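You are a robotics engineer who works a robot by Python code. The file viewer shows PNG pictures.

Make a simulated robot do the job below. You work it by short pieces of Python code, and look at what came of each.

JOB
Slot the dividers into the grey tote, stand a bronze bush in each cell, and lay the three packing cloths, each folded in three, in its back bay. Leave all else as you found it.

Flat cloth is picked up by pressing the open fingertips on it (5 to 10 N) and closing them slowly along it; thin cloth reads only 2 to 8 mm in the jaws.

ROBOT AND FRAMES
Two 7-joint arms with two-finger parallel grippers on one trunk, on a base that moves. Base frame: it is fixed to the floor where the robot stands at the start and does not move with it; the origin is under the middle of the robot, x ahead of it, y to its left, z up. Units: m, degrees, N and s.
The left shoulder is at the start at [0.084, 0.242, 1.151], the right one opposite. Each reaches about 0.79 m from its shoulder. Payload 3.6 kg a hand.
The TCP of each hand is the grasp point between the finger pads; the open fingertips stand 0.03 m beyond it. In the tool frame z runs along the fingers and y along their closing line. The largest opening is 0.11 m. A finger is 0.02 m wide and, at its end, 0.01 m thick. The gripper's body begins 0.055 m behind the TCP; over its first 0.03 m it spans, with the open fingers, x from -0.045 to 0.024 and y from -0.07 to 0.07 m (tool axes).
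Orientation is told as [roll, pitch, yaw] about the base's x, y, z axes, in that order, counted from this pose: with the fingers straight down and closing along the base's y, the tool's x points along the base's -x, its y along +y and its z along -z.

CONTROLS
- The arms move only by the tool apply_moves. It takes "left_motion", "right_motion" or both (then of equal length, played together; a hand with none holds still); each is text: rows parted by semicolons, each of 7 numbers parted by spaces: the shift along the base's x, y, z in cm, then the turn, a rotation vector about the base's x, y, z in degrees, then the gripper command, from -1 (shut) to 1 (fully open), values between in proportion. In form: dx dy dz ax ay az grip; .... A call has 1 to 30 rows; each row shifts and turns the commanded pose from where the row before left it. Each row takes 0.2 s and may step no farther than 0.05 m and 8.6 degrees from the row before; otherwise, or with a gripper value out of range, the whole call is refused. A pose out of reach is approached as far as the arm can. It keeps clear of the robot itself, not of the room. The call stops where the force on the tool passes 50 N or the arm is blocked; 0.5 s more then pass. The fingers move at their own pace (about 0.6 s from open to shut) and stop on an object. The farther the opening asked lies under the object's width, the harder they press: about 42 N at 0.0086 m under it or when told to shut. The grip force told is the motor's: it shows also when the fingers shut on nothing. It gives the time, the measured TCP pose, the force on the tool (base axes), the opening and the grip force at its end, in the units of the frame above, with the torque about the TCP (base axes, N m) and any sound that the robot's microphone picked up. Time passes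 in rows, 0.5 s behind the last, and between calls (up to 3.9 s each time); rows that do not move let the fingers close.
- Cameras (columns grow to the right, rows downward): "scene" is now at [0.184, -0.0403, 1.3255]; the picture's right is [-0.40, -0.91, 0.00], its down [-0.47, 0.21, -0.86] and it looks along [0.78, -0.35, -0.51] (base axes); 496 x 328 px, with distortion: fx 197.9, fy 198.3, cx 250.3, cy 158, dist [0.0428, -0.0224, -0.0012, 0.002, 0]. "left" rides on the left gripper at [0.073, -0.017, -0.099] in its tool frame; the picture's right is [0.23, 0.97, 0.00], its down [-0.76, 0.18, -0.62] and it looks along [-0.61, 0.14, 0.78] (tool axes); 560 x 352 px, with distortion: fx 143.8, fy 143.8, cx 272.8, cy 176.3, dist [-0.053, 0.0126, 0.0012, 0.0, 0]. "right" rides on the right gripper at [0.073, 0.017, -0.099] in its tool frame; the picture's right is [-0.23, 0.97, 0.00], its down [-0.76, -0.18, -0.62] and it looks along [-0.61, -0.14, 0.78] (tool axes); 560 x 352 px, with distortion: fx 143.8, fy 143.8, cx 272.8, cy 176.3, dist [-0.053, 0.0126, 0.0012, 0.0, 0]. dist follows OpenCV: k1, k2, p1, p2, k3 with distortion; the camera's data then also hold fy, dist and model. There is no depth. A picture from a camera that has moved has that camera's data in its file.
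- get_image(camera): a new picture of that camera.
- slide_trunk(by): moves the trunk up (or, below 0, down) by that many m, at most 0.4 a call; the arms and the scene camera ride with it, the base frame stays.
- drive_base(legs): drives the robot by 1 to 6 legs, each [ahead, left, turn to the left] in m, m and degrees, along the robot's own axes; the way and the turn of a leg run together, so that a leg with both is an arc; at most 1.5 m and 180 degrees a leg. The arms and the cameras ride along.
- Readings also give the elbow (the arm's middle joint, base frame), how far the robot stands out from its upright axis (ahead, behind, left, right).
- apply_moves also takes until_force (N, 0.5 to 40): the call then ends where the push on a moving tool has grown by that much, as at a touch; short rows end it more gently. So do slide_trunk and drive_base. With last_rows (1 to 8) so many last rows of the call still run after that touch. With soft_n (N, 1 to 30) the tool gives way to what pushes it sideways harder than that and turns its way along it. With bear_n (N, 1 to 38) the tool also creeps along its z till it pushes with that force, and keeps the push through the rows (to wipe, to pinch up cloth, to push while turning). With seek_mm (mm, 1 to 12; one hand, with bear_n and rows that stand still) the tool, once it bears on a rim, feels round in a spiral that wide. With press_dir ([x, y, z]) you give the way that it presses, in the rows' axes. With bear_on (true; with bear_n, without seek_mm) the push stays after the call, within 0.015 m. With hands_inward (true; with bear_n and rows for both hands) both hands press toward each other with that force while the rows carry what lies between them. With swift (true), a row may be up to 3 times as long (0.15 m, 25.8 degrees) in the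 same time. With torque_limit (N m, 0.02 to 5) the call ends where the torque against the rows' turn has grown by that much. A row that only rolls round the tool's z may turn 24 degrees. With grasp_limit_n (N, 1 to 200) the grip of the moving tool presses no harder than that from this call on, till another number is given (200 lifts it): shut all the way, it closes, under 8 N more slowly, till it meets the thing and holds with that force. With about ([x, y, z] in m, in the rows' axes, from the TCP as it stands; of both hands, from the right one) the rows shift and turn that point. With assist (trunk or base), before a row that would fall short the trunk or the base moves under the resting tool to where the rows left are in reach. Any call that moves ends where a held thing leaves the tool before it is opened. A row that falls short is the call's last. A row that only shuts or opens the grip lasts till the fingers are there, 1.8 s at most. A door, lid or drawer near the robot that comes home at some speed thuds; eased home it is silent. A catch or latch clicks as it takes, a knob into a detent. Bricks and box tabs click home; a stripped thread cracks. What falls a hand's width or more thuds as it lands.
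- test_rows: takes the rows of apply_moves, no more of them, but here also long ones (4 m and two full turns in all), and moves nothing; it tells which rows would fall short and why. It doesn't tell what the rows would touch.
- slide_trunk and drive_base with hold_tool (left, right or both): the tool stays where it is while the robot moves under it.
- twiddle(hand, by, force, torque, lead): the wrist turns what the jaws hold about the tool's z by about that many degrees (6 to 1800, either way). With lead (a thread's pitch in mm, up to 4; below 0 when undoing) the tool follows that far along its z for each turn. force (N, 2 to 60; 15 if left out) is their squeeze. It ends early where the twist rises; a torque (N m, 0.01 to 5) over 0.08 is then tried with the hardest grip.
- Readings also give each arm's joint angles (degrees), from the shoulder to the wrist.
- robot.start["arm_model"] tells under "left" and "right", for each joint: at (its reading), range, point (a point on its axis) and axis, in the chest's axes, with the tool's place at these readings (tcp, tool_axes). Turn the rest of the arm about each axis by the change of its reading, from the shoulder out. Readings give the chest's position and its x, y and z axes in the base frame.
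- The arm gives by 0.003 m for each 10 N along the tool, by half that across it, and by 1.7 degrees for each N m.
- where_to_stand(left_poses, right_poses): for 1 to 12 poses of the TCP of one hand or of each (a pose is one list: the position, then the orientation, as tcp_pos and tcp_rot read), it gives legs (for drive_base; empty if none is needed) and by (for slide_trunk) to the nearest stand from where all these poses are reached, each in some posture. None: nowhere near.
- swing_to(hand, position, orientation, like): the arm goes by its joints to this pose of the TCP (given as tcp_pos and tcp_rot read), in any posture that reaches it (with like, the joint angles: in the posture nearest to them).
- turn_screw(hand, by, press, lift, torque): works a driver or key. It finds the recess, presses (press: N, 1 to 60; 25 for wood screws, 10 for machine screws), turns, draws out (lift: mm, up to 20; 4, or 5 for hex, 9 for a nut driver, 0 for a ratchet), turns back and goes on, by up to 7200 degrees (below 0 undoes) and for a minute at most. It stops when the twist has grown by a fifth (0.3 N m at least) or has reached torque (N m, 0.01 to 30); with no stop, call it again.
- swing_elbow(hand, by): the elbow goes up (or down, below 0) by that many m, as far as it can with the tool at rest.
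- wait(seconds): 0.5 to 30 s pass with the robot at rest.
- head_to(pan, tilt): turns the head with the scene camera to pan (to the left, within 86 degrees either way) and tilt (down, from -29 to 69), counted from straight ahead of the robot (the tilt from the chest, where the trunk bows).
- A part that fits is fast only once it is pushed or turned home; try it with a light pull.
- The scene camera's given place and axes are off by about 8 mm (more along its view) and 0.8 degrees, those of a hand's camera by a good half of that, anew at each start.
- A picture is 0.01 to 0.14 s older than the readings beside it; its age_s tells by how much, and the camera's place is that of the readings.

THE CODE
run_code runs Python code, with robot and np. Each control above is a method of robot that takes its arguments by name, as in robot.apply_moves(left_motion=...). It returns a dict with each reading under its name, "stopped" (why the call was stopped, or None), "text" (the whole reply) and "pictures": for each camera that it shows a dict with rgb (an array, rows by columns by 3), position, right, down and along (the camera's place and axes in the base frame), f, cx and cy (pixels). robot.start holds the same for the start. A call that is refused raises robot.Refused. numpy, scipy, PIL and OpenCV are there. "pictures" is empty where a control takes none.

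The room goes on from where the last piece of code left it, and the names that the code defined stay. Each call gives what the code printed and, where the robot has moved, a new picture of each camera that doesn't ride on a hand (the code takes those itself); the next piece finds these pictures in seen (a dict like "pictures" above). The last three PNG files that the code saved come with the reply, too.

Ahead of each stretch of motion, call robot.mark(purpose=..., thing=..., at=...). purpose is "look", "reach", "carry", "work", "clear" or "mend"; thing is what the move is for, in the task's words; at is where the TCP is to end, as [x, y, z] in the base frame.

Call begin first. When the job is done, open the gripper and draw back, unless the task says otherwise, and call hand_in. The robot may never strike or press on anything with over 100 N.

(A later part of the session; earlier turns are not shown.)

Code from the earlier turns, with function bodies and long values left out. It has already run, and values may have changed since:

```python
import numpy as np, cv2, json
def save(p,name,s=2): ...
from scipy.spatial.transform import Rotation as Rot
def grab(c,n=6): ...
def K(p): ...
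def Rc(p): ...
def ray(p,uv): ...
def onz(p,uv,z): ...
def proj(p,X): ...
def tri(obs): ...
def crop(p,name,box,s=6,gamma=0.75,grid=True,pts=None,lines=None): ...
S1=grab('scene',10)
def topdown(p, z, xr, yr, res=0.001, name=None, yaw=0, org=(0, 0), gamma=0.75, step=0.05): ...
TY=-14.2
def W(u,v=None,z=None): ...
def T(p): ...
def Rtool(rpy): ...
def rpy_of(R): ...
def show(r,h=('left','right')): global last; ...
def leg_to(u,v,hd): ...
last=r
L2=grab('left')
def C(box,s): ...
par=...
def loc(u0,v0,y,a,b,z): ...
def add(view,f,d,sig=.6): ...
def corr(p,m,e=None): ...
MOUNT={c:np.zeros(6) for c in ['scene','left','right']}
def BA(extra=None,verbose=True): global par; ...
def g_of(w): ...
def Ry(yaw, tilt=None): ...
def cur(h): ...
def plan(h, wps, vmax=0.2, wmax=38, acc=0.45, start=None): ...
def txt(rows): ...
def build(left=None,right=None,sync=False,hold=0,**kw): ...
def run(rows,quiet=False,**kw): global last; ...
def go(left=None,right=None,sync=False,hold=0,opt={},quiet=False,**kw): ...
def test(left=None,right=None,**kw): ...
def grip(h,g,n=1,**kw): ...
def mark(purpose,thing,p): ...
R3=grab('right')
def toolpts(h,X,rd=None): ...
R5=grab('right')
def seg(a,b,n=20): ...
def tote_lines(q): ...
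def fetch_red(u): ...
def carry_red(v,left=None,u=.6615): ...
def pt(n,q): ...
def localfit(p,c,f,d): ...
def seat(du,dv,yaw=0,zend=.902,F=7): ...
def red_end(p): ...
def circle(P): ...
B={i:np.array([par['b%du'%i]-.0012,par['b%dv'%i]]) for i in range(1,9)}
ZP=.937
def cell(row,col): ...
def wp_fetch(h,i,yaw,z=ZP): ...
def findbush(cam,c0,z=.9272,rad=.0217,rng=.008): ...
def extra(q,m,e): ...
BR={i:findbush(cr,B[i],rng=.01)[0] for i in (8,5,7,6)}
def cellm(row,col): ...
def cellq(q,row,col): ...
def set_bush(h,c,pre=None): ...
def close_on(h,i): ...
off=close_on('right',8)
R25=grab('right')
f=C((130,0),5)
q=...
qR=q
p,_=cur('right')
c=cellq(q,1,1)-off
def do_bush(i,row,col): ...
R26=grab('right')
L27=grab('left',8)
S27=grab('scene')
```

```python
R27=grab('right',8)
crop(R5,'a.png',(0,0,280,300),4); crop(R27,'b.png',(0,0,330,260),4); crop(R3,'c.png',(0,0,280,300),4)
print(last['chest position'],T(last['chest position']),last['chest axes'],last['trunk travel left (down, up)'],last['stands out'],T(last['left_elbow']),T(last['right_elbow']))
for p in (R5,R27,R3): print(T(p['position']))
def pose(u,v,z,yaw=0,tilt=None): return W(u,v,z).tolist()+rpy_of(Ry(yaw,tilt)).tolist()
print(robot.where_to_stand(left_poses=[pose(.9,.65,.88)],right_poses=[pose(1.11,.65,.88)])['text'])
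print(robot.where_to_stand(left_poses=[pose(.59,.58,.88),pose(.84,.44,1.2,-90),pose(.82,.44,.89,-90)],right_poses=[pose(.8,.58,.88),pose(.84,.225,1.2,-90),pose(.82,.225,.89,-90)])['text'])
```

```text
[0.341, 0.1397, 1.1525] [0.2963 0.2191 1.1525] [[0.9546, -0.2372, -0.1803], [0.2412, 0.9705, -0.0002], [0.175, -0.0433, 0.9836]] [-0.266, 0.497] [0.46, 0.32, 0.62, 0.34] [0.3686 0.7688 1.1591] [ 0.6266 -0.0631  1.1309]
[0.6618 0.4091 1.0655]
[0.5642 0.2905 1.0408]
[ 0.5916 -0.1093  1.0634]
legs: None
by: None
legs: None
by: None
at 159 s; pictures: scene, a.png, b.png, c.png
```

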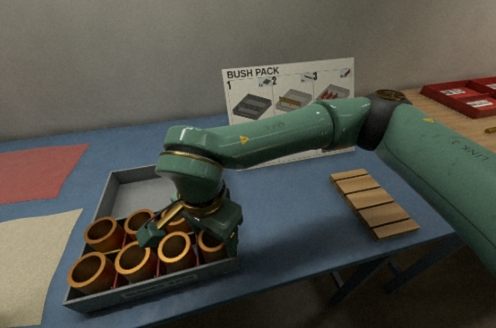

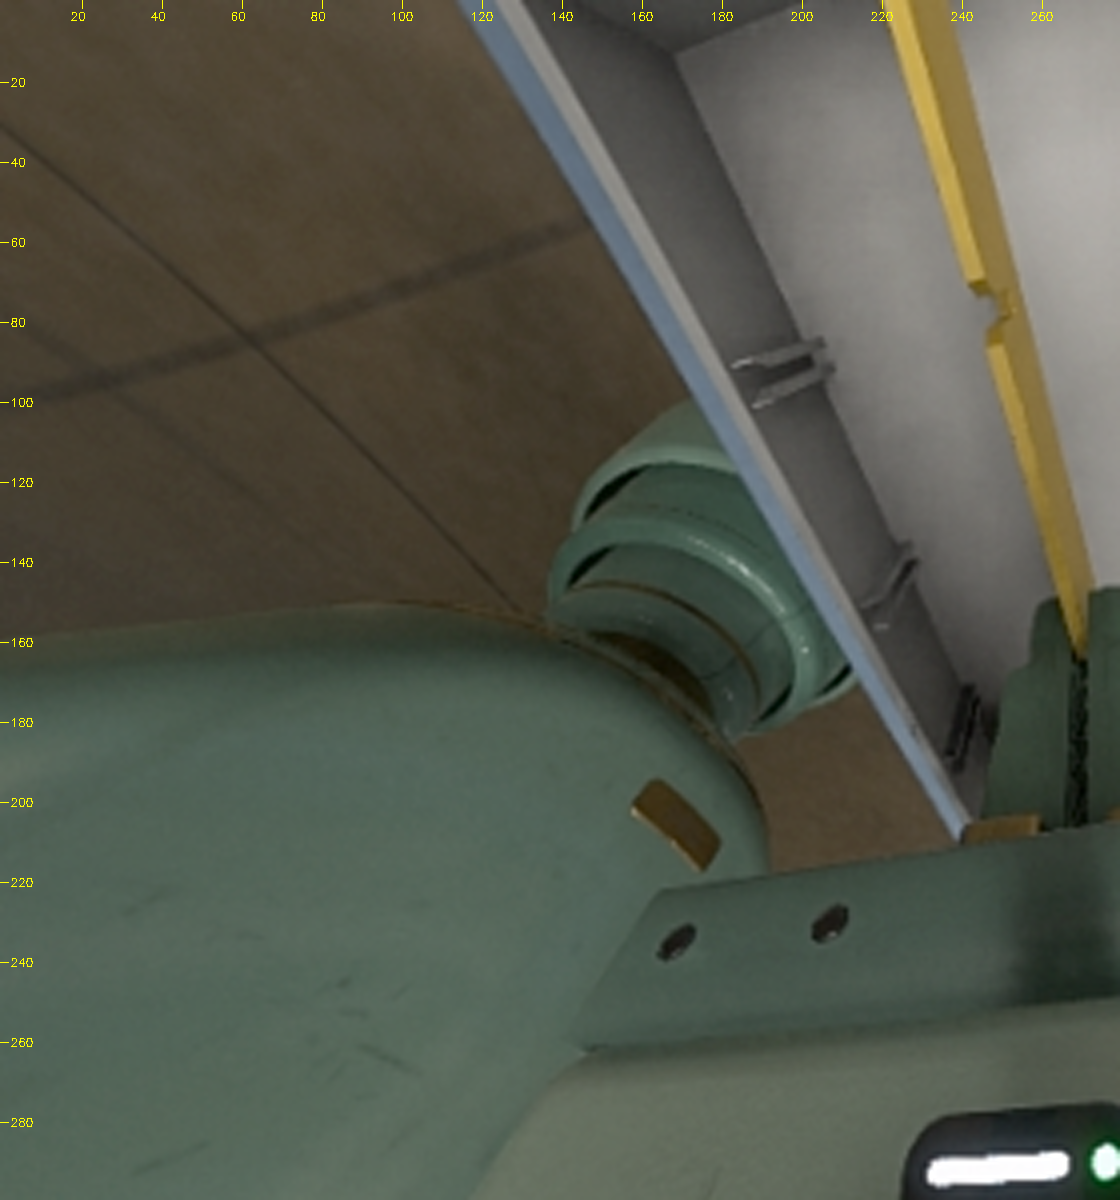

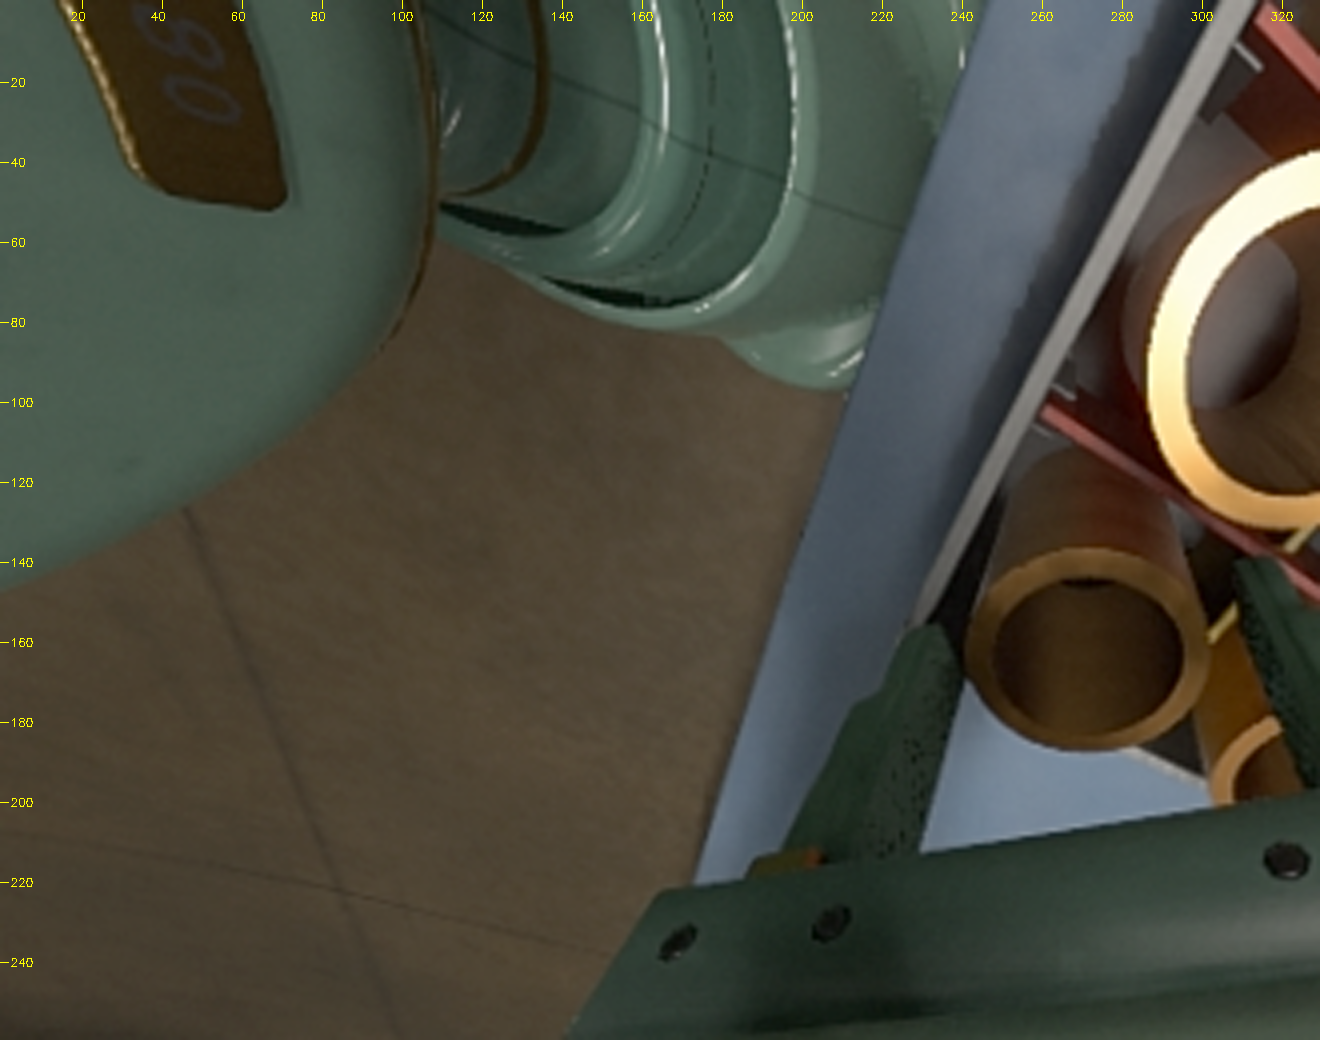

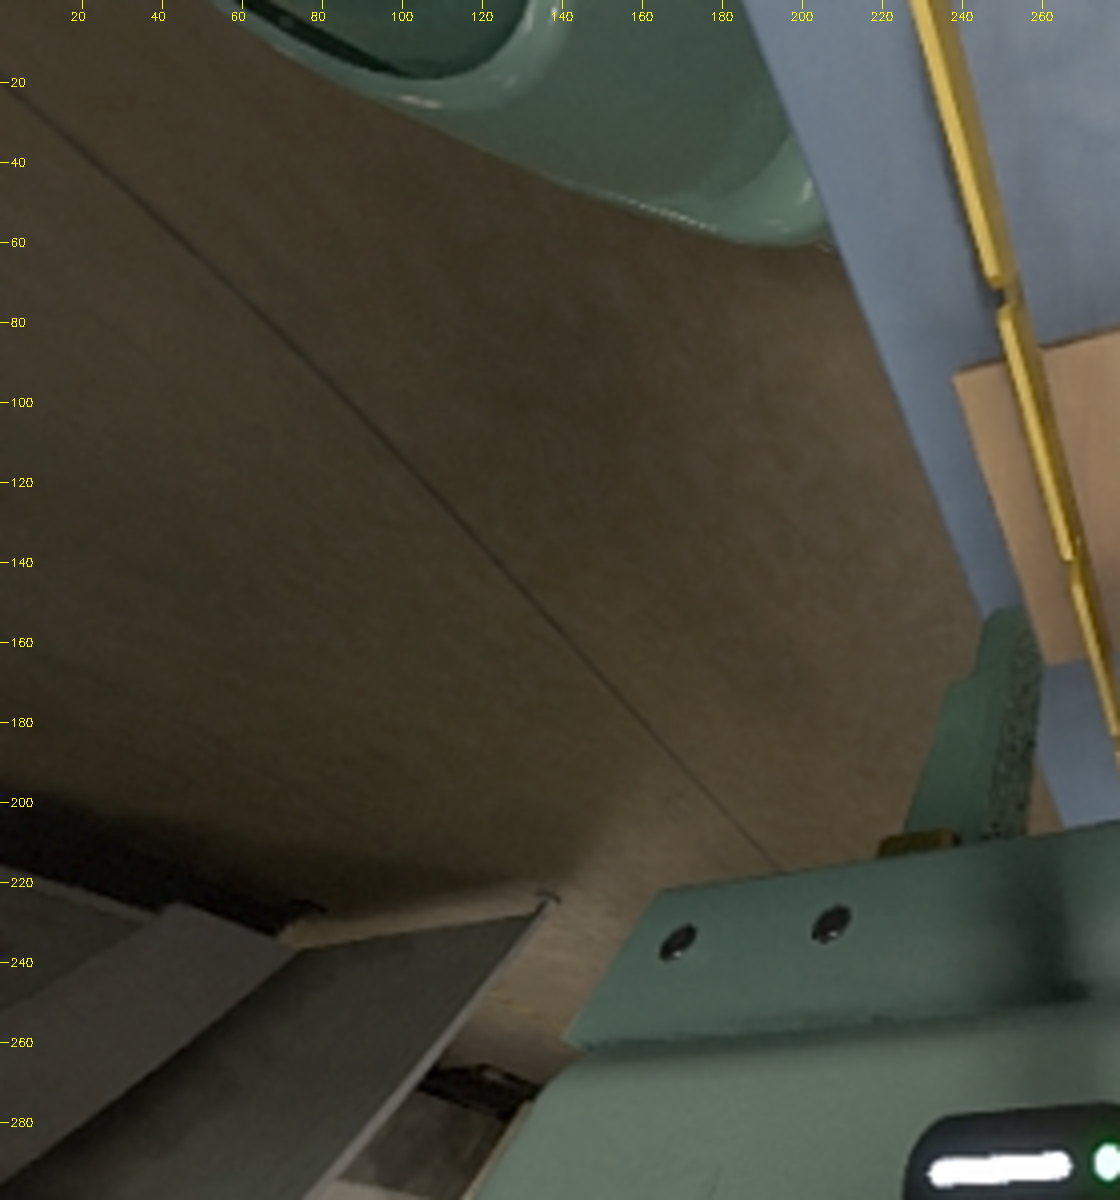

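```python
def onv(p,uv,v):
    d=T(ray(p,uv)); o=T(p['position']); return o+d*((v-o[1])/d[:,1])[:,None]
c=corr(R27,MOUNT['right']); print(onv(c,[(108,20),(136,20),(166,20),(199,20),(70,30)],.217))
c=corr(R5,MOUNT['right']); print(onv(c,[(190,205),(189,170),(203,165),(178,210)],.217))
for (a,b) in [((70,51),(176,217)),((36,44),(157,202))]:
    X,e=tri([(corr(R27,MOUNT['right']),a),(corr(R5,MOUNT['right']),b)]); print(T(X),e)
topdown(corr(S1,MOUNT['scene']),.849,(.48,1.35),(.1,1.25),.001,'a.png',yaw=TY,gamma=1)
topdown(corr(L2,MOUNT['left']),.849,(.48,1.35),(.1,1.25),.001,'b.png',yaw=TY,gamma=1)
topdown(corr(S27,MOUNT['scene']),.849,(.48,1.35),(.1,1.25),.001,'c.png',yaw=TY,gamma=1)
print(robot.where_to_stand(right_poses=[pose(1.11,.65,.88)])['text'])
print(robot.where_to_stand(right_poses=[pose(.8,.58,.88),pose(.84,.225,1.2,-90),pose(.82,.225,.89,-90)])['text'])
print(robot.where_to_stand(left_poses=[pose(.59,.58,.88),pose(.84,.44,1.2,-90),pose(.82,.44,.89,-90)])['text'])
```

```text
[[ 0.3592  0.217   0.7768]
 [ 0.3252  0.217   0.68  ]
 [ 0.2484  0.217   0.4525]
 [-0.1746  0.217  -0.8167]
 [ 0.4026  0.217   0.8684]]
[[0.4342 0.217  0.8698]
 [0.3543 0.217  0.7183]
 [0.398  0.217  0.7066]
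 [0.4089 0.217  0.8788]]
[0.4207 0.216  0.8973] [array([-11.7,  -8.9]), array([ 2.8, -0.1])]
[0.302  0.1759 0.8134] [array([-44.7, -42. ]), array([9.5, 3.4])]
legs: [[0.15, 0.45, 0.0], [0.0, 0.0, 60.0]]
by: 0.0
legs: [[0.15, 0.3, 0.0]]
by: 0.0
legs: [[0.15, -0.075, 0.0]]
by: 0.0
at 159 s; pictures: scene, a.png, b.png, c.png
```

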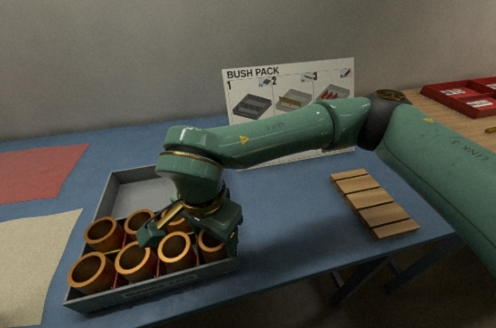

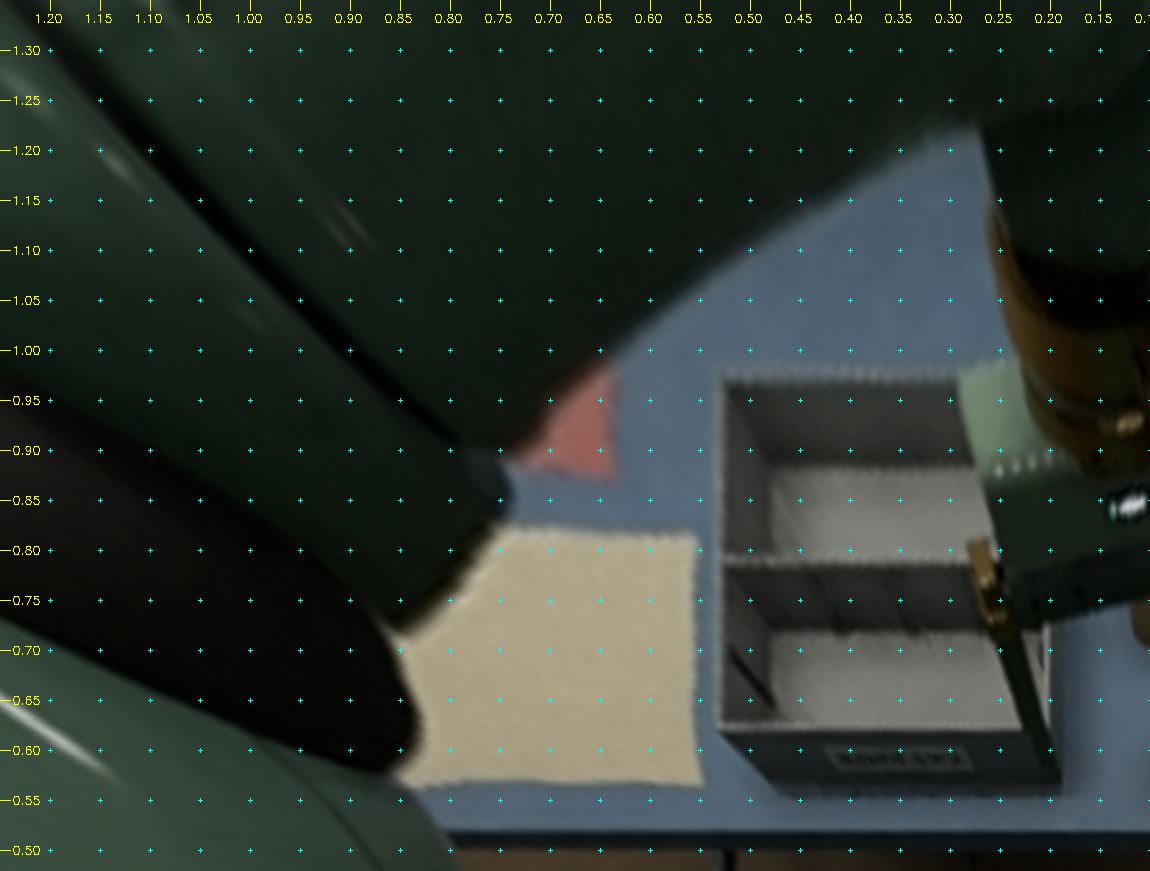

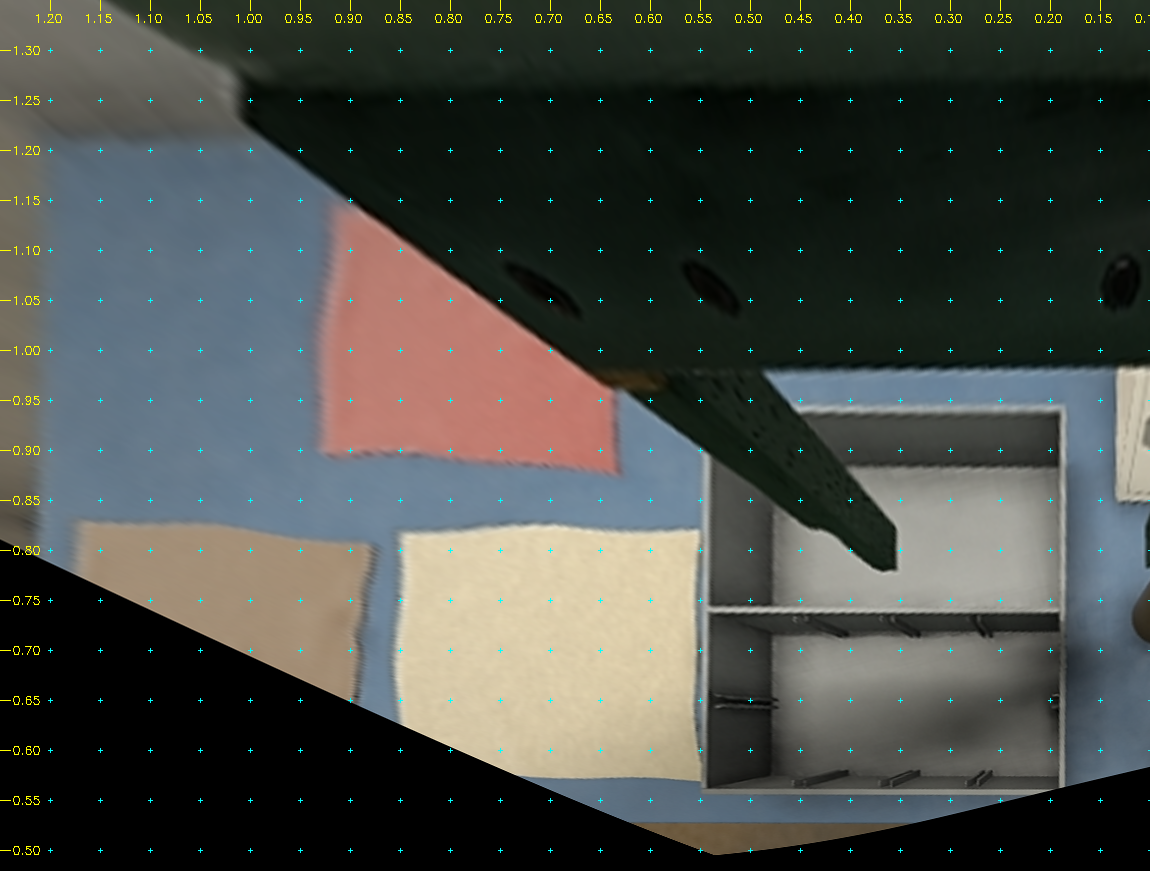

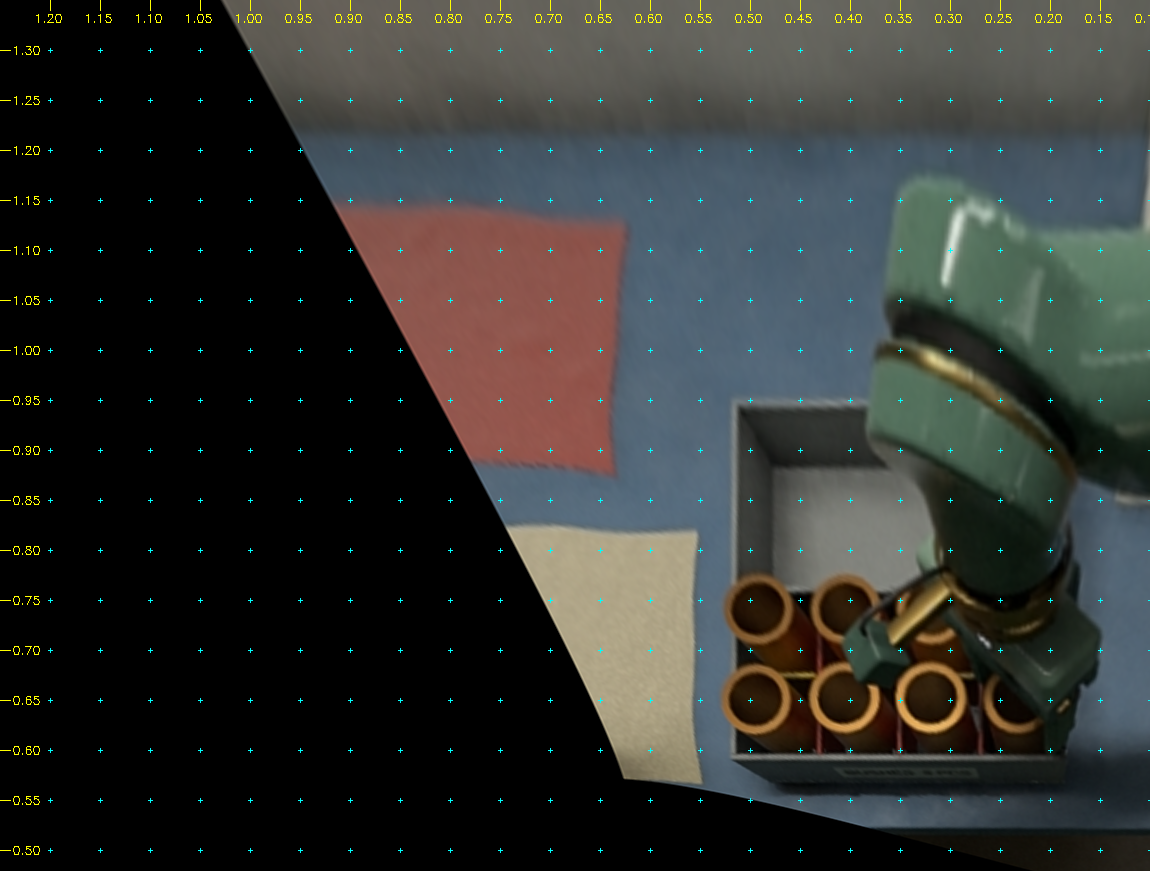

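```python
p,_=cur('right')
mark('clear','bronze bush',(p[0],p[1],1.02))
go(right=[dict(p=(p[0],p[1],1.0),r=.02,v=.14),dict(p=(p[0]-.02,p[1],1.03),R=Ry(-70),g=g_of(.06))])
mark('reach','cream packing cloth',(.587,.58,.88))
leg=leg_to(.29,.475,TY); print(leg)
r=robot.drive_base(legs=[leg]); show(r); print(r['robot x, y, heading'],T(r['robot x, y, heading'][:2]+[0]),r['stands out'])
r=robot.head_to(pan=0,tilt=45); last=r
S30=grab('scene',8); L30=grab('left'); R30=grab('right')
crop(S30,'a.png',(0,0,496,328),3)
topdown(corr(S30,MOUNT['scene']),.849,(.48,1.25),(.1,1.25),.001,'b.png',yaw=TY,gamma=1)
topdown(corr(L30,MOUNT['left']),.849,(.48,1.25),(.1,1.25),.001,'c.png',yaw=TY,gamma=1)
```

```text
t 161.0 stopped: None
right uvz [0.585  0.2247 1.0304] rpy [0.0, 0.1, -84.4] F [-0.2 -0.1 -0.5] M [ 0.02 -0.05  0.  ] w 0.0597 gf 0.1 q [103.0, 11.8, -78.7, 115.2, -125.5, 123.5, -48.3]
   ["right joints allow a turn about the tool's z of: [240.0, -130.0]"]
[0.059313389300783746, 0.2578767455012977, 0.0]
t 163.3 stopped: None
left uvz [0.6769 0.899  1.0396] rpy [-0.3, -0.1, -14.0] F [-0.1 -0.3  0.1] M [ 0.04  0.   -0.02] w 0.0799 gf 0.0 q [104.4, 84.8, -78.5, 117.2, 144.6, -129.9, 80.2]
right uvz [0.6427 0.4834 1.0301] rpy [0.0, 0.1, -84.2] F [-0.3  0.3 -0.5] M [-0.04 -0.04  0.01] w 0.0597 gf 0.1 q [103.0, 11.9, -78.8, 115.2, -125.5, 123.4, -48.4]
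[0.3959, 0.3936, -13.7] [0.2873 0.4787 0.    ] [0.46, 0.32, 0.62, 0.34]
at 164 s; pictures: scene, a.png, b.png, c.png
```

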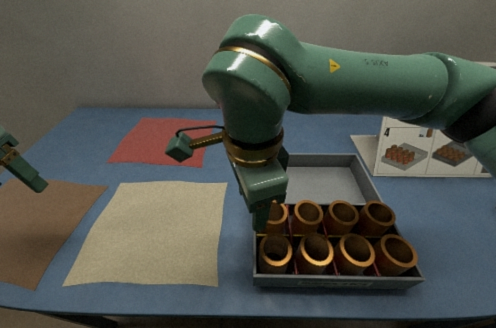

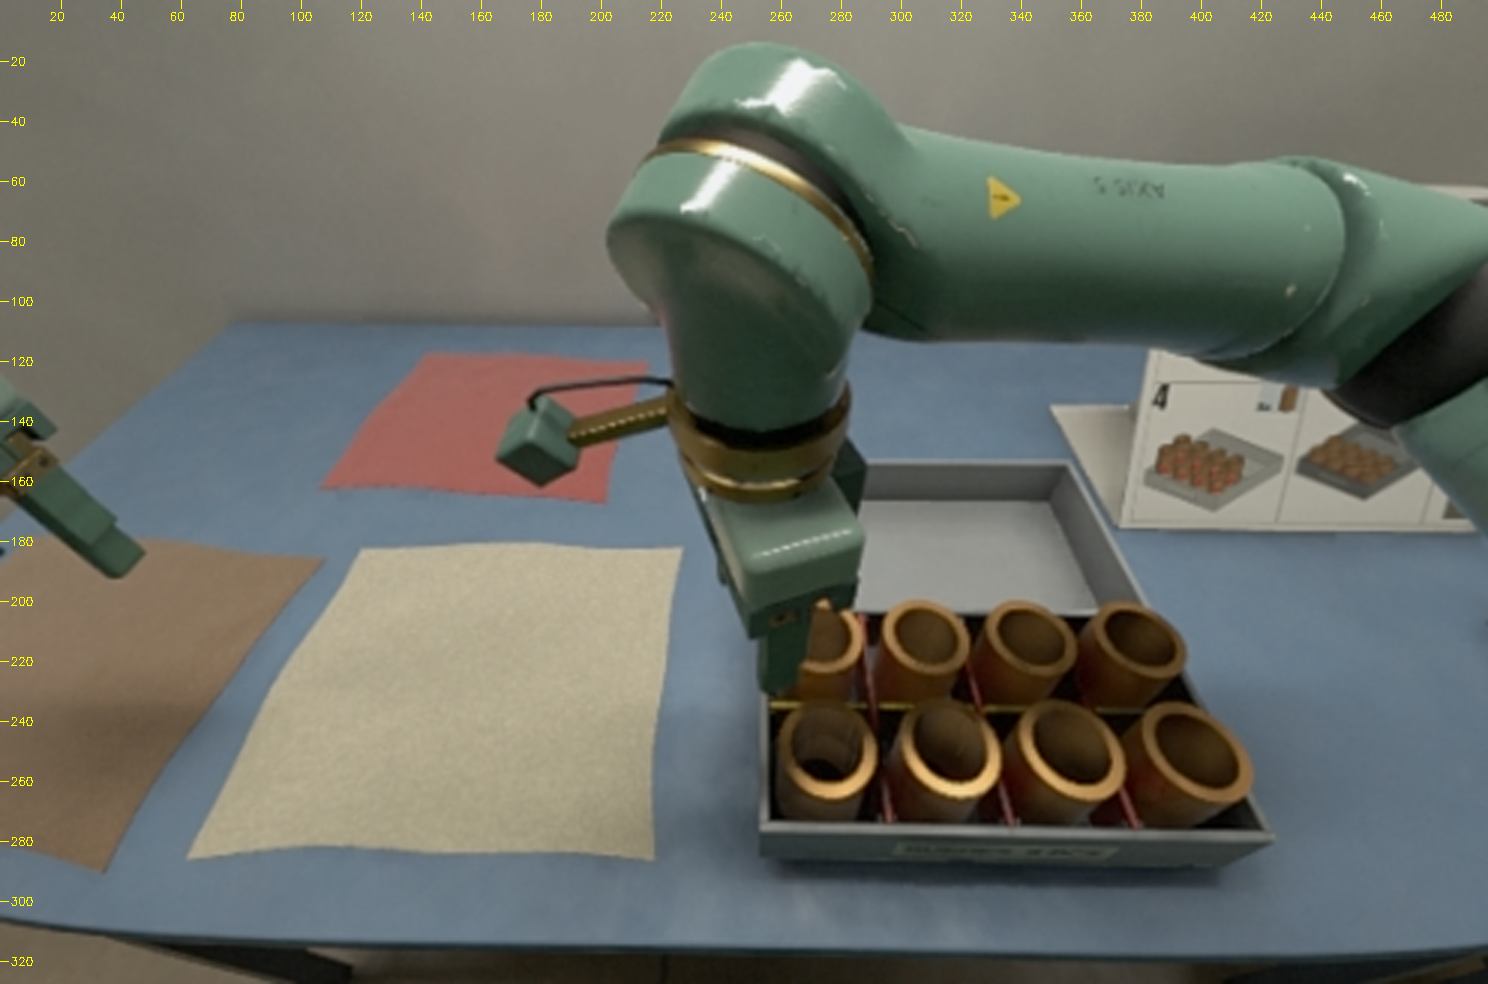

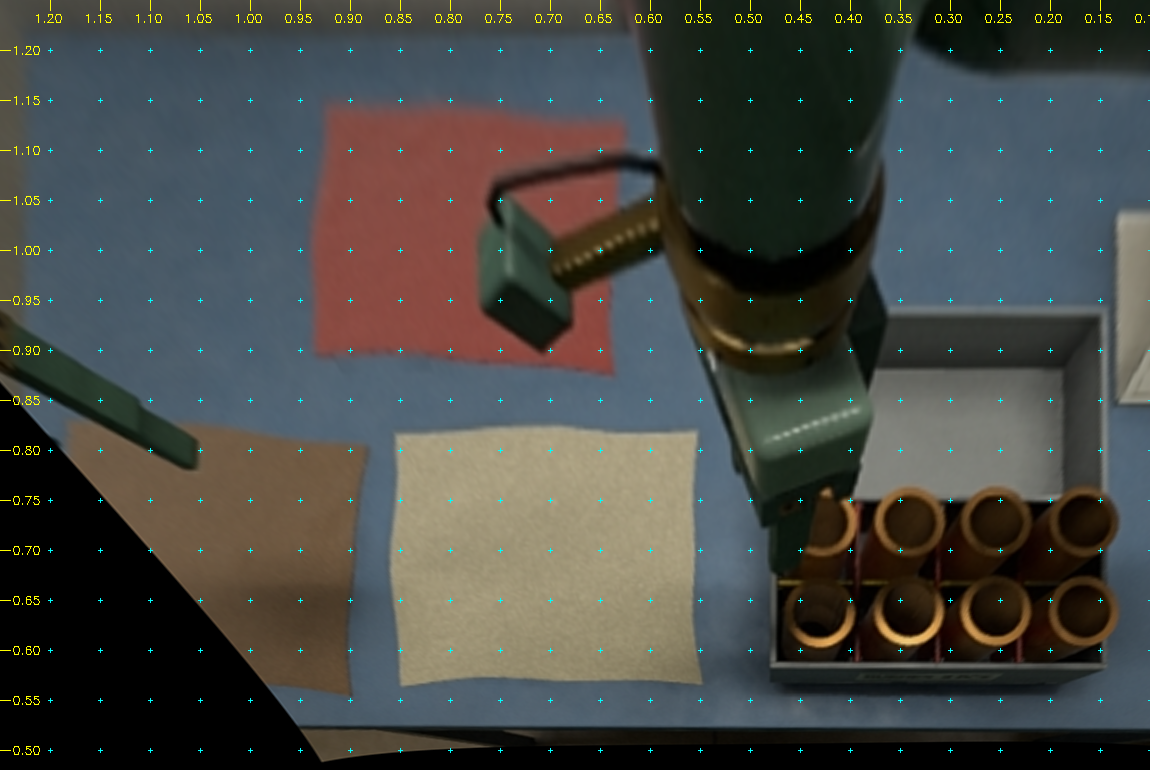

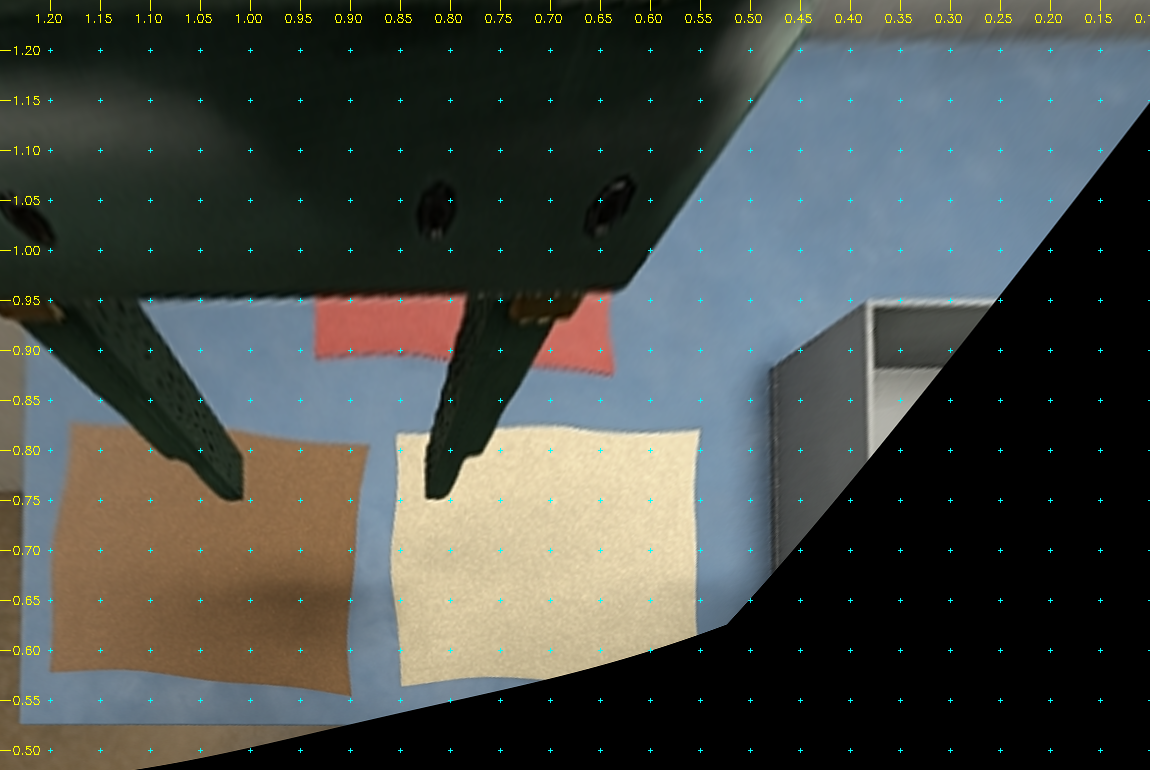

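```python
def pair(u,v,z,a,d=.208):
    # a=0: left hand far, right hand near (tools at yaw -180); a=90: left hand at the left (yaw -90)
    e=np.array([np.cos(np.radians(a)),np.sin(np.radians(a)),0])*d/2; c=np.array([u,v,z])
    return (c+e,Ry(a-180)),(c-e,Ry(a-180))
def rows_between(seq,h,g=0):
    p,R=cur(h); out=[]
    for p2,R2_ in seq:
        out.append(np.r_[W(np.array(p2)-p)*100,np.degrees(Rot.from_matrix(R2_@R.T).as_rotvec()),g]); p,R=np.array(p2),R2_
    return np.array(out)
def testseq(sl,sr):
    print(robot.test_rows(left_motion=txt(rows_between(sl,'left')),right_motion=txt(rows_between(sr,'right')))['text'])
path=[pair(.694,.585,.93,0),pair(.694,.585,.88,0),pair(.70,.60,.98,5),pair(.73,.61,1.10,45),pair(.765,.60,1.2,90),pair(.765,.333,1.2,90),pair(.75,.333,1.13,90),pair(.845,.333,1.03,90),pair(.745,.333,.94,90),pair(.82,.333,.89,90)]
testseq([((.77,.70,1.0),Ry(-90))]+[x[0] for x in path],[((.61,.54,1.02),Ry(-125))]+[x[1] for x in path])
```

```text
left hand would fall short: row 6, 7 (row 6: joint 5 at its end (1 is at the shoulder); short by 0.018 m and 7.0 degrees; another posture of the arm reaches the last pose; with assist the robot looks for a place from which the rows are in reach)
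at 164 s; pictures: scene
```

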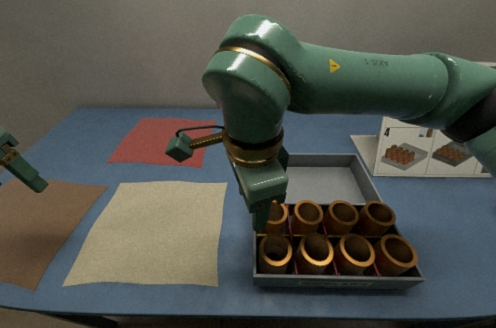

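```python
def pair(u,v,z,a,tau=0,d=.208):
    # (u,v,z): middle between the two hands' fingertips; tau: lean toward the held edge
    e=np.array([np.cos(np.radians(a)),np.sin(np.radians(a)),0]); R=Ry(a-180,-tau*e)
    c=np.array([u,v,z])-.03*T(R[:,2])
    return (c+e*d/2,R),(c-e*d/2,R)
for tau in (15,25,35):
    path=[pair(.694,.585,.90,0),pair(.694,.585,.85,0),pair(.70,.60,.95,5),pair(.73,.61,1.07,45,tau*.5),pair(.765,.60,1.185,90,tau),pair(.765,.333,1.185,90,tau),pair(.75,.333,1.10,90,tau*.7),pair(.845,.333,1.0,90,tau*.3),pair(.745,.333,.91,90),pair(.82,.333,.86,90)]
    print(tau); testseq([((.77,.70,1.0),Ry(-90))]+[x[0] for x in path],[((.61,.54,1.02),Ry(-125))]+[x[1] for x in path])
```

```text
15
every row is in reach
25
every row is in reach
35
every row is in reach
at 164 s; pictures: scene
```

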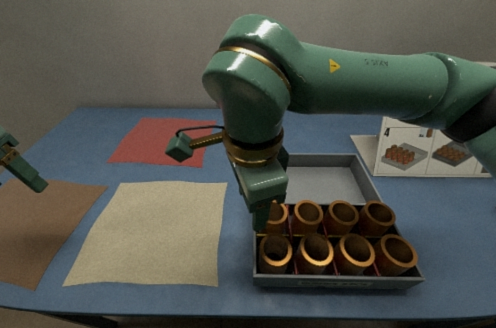

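```python
W0=.045
mark('reach','cream packing cloth',(.798,.5865,.88))
wl=[dict(p=(.77,.72,1.01),R=Ry(-90),g=g_of(.06),r=.08),dict(p=(.798,.5865,.95),R=Ry(-179.9),g=g_of(W0),r=.03),dict(p=(.798,.5865,.887),v=.08)]
wr=[dict(p=(.60,.56,1.02),R=Ry(-125),r=.04),dict(p=(.59,.5835,.96),R=Ry(-179.9),g=g_of(W0),r=.02),dict(p=(.59,.5835,.887),v=.08)]
test(left=wl,right=wr,sync=True,wmax=41)
go(left=wl,right=wr,sync=True,wmax=41)
L31=grab('left'); R31=grab('right')
crop(L31,'a.png',(130,0,430,230),4,gamma=1); crop(R31,'b.png',(130,0,430,230),4,gamma=1)
```

```text
rows {'left': 28, 'right': 28}
every row is in reach
t 170.6 stopped: None
left uvz [0.7975 0.5871 0.8866] rpy [0.1, -0.1, 165.9] F [ 0.3 -0.1  0.1] M [ 0.02  0.06 -0.01] w 0.0469 gf 0.0 q [67.9, 21.8, -58.3, 94.4, 112.8, -138.4, -68.2]
right uvz [0.59   0.5837 0.8864] rpy [0.0, 0.1, 165.9] F [-0.3  0.2 -0.5] M [-0.03 -0.04  0.  ] w 0.0459 gf 0.2 q [84.8, -7.4, -92.1, 104.0, -143.2, 114.9, 73.3]
   ["left joints allow a turn about the tool's z of: [110.0, -280.0]", "right joints allow a turn about the tool's z of: [110.0, -260.0]"]
at 171 s; pictures: scene, a.png, b.png
```

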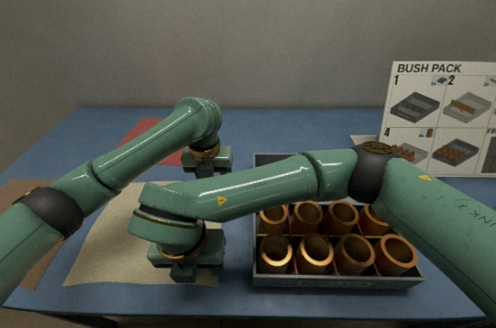

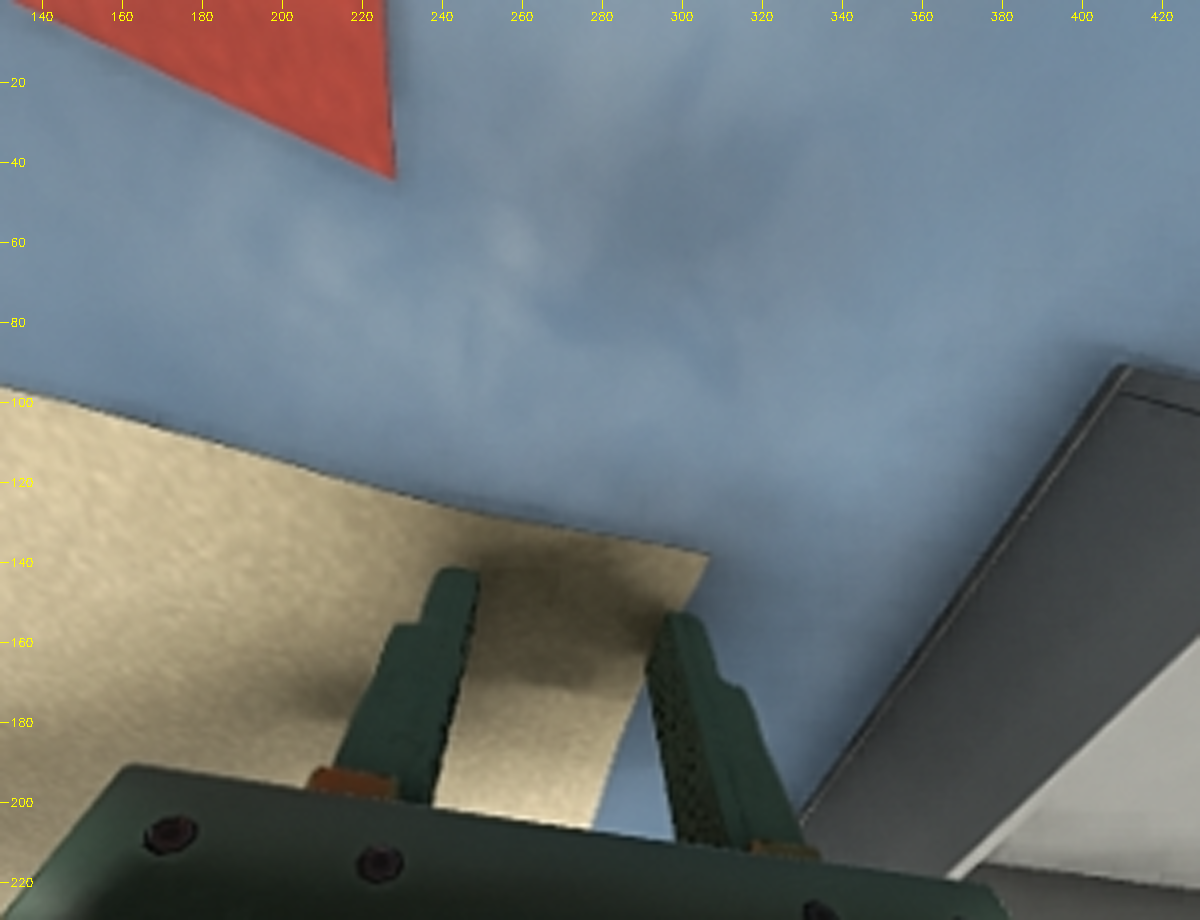

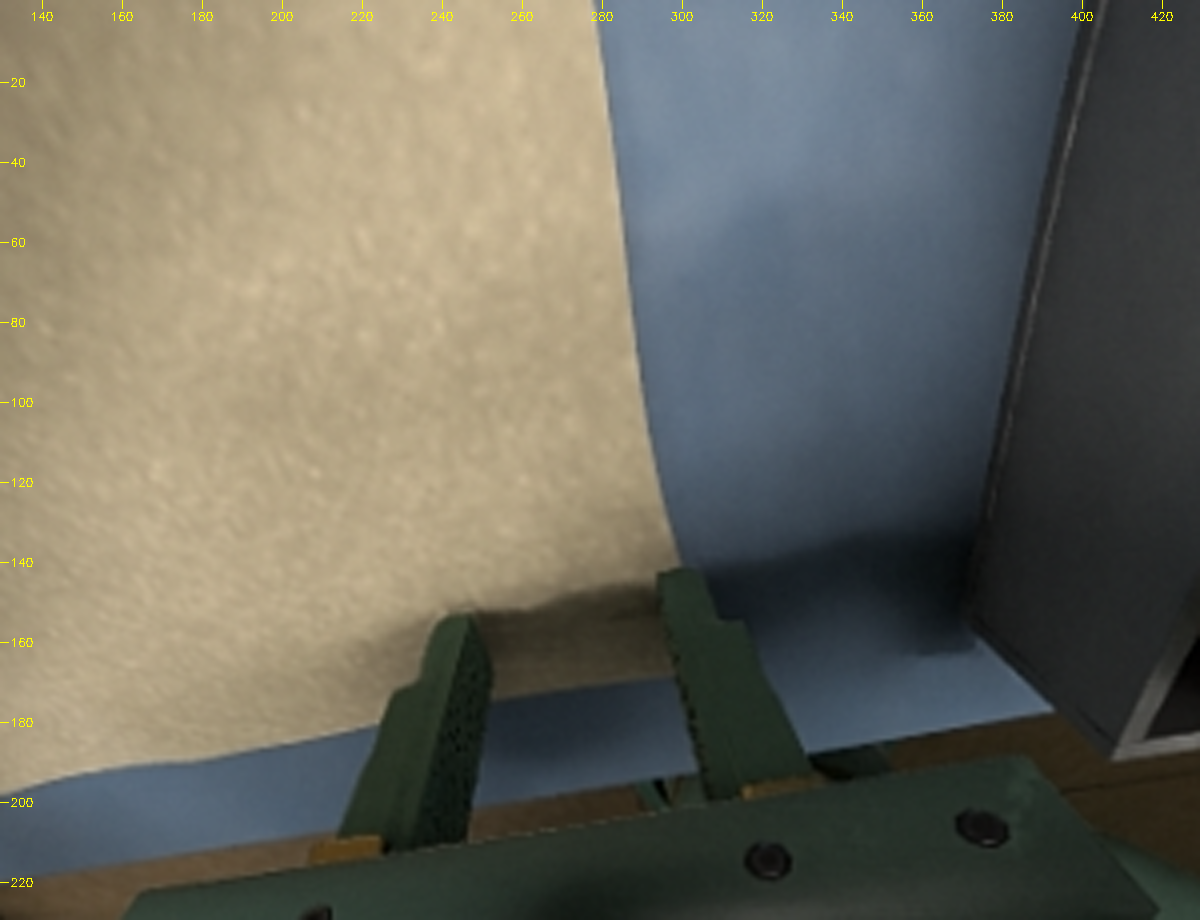

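```python
f=C((130,0),4)
print('L',T(onz(corr(L31,MOUNT['left']),[f(710,553),f(684,608),f(640,690),f(595,825),f(450,510)],.8505)),cur('left')[0])
print('R',T(onz(corr(R31,MOUNT['right']),[f(680,565),f(650,430),f(595,5),f(495,697),f(670,679)],.8505)),cur('right')[0])
```

```text
L [[0.822  0.557  0.8505]
 [0.8055 0.558  0.8505]
 [0.776  0.5614 0.8505]
 [0.7118 0.559  0.8505]
 [0.8185 0.6223 0.8505]] [0.7975 0.5871 0.8866]
R [[0.595  0.5553 0.8505]
 [0.6288 0.558  0.8505]
 [0.694  0.5569 0.8505]
 [0.565  0.6142 0.8505]
 [0.5598 0.5622 0.8505]] [0.59   0.5837 0.8864]
at 171 s; pictures: none, as the robot has not moved
```

```python
def still(g,n): return np.array([[0,0,0,0,0,0,g]]*n,float)
mark('work','cream packing cloth',(.7975,.5915,.879))
g0=g_of(W0)
rl=np.array([np.r_[W(0,.0035,-.002)*100,0,0,0,g0],np.r_[W(0,.001,-.003)*100,0,0,0,g0]])
rr=np.array([np.r_[W(-.002,.003,-.002)*100,0,0,0,g0],np.r_[W(-.001,.001,-.003)*100,0,0,0,g0]])
r=run({'left':np.vstack([rl,still(g0,4)]),'right':np.vstack([rr,still(g0,4)])},bear_n=7)
```

```text
t 173.1 stopped: None
left uvz [0.7976 0.5913 0.8781] rpy [0.0, 0.1, 165.8] F [-1.5 -1.2  7.2] M [ 0.1  -0.03  0.02] w 0.0455 gf 1.1 q [66.3, 22.1, -57.6, 94.3, 110.6, -137.5, -70.0]
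right uvz [0.5872 0.5876 0.8813] rpy [0.0, 0.0, 165.6] F [1.  1.  6.3] M [ 0.03 -0.08  0.  ] w 0.0426 gf 0.1 q [84.1, -8.1, -92.6, 103.2, -143.5, 114.3, 73.8]
   ["left joints allow a turn about the tool's z of: [110.0, -260.0]", "right joints allow a turn about the tool's z of: [110.0, -260.0]"]
at 173 s; pictures: scene
```

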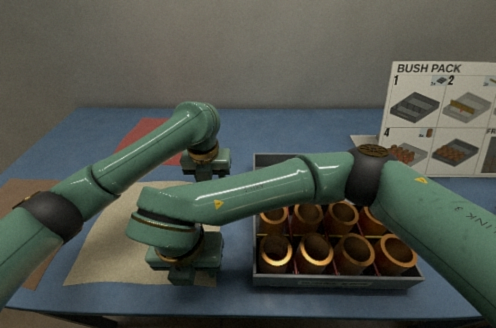

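```python
def close_rows(w0): return np.array([[0,0,0,0,0,0,g_of(w)] for w in list(np.arange(w0-.005,0,-.005))+[0,0,0]],float)
cr_=close_rows(W0)
r=run({'left':cr_,'right':cr_},bear_n=7)
L32=grab('left'); R32=grab('right')
crop(L32,'a.png',(170,60,370,220),6,gamma=.9); crop(R32,'b.png',(170,60,370,220),6,gamma=.9)
```

```text
t 177.0 stopped: None
left uvz [0.7972 0.5907 0.8778] rpy [0.0, 0.0, 166.0] F [-1.9  0.9  8.2] M [-0.01  0.05  0.02] w 0.0026 gf 26.3 q [66.5, 22.1, -57.8, 94.2, 110.6, -137.2, -70.0]
right uvz [0.5873 0.5875 0.8813] rpy [-0.1, 0.1, 165.6] F [ 0.2 -0.7  5.2] M [-0.01 -0.09  0.01] w 0.0026 gf 25.6 q [84.1, -8.1, -92.7, 103.2, -143.6, 114.2, 73.9]
   ["left joints allow a turn about the tool's z of: [110.0, -260.0]", "right joints allow a turn about the tool's z of: [110.0, -260.0]"]
at 177 s; pictures: scene, a.png, b.png
```

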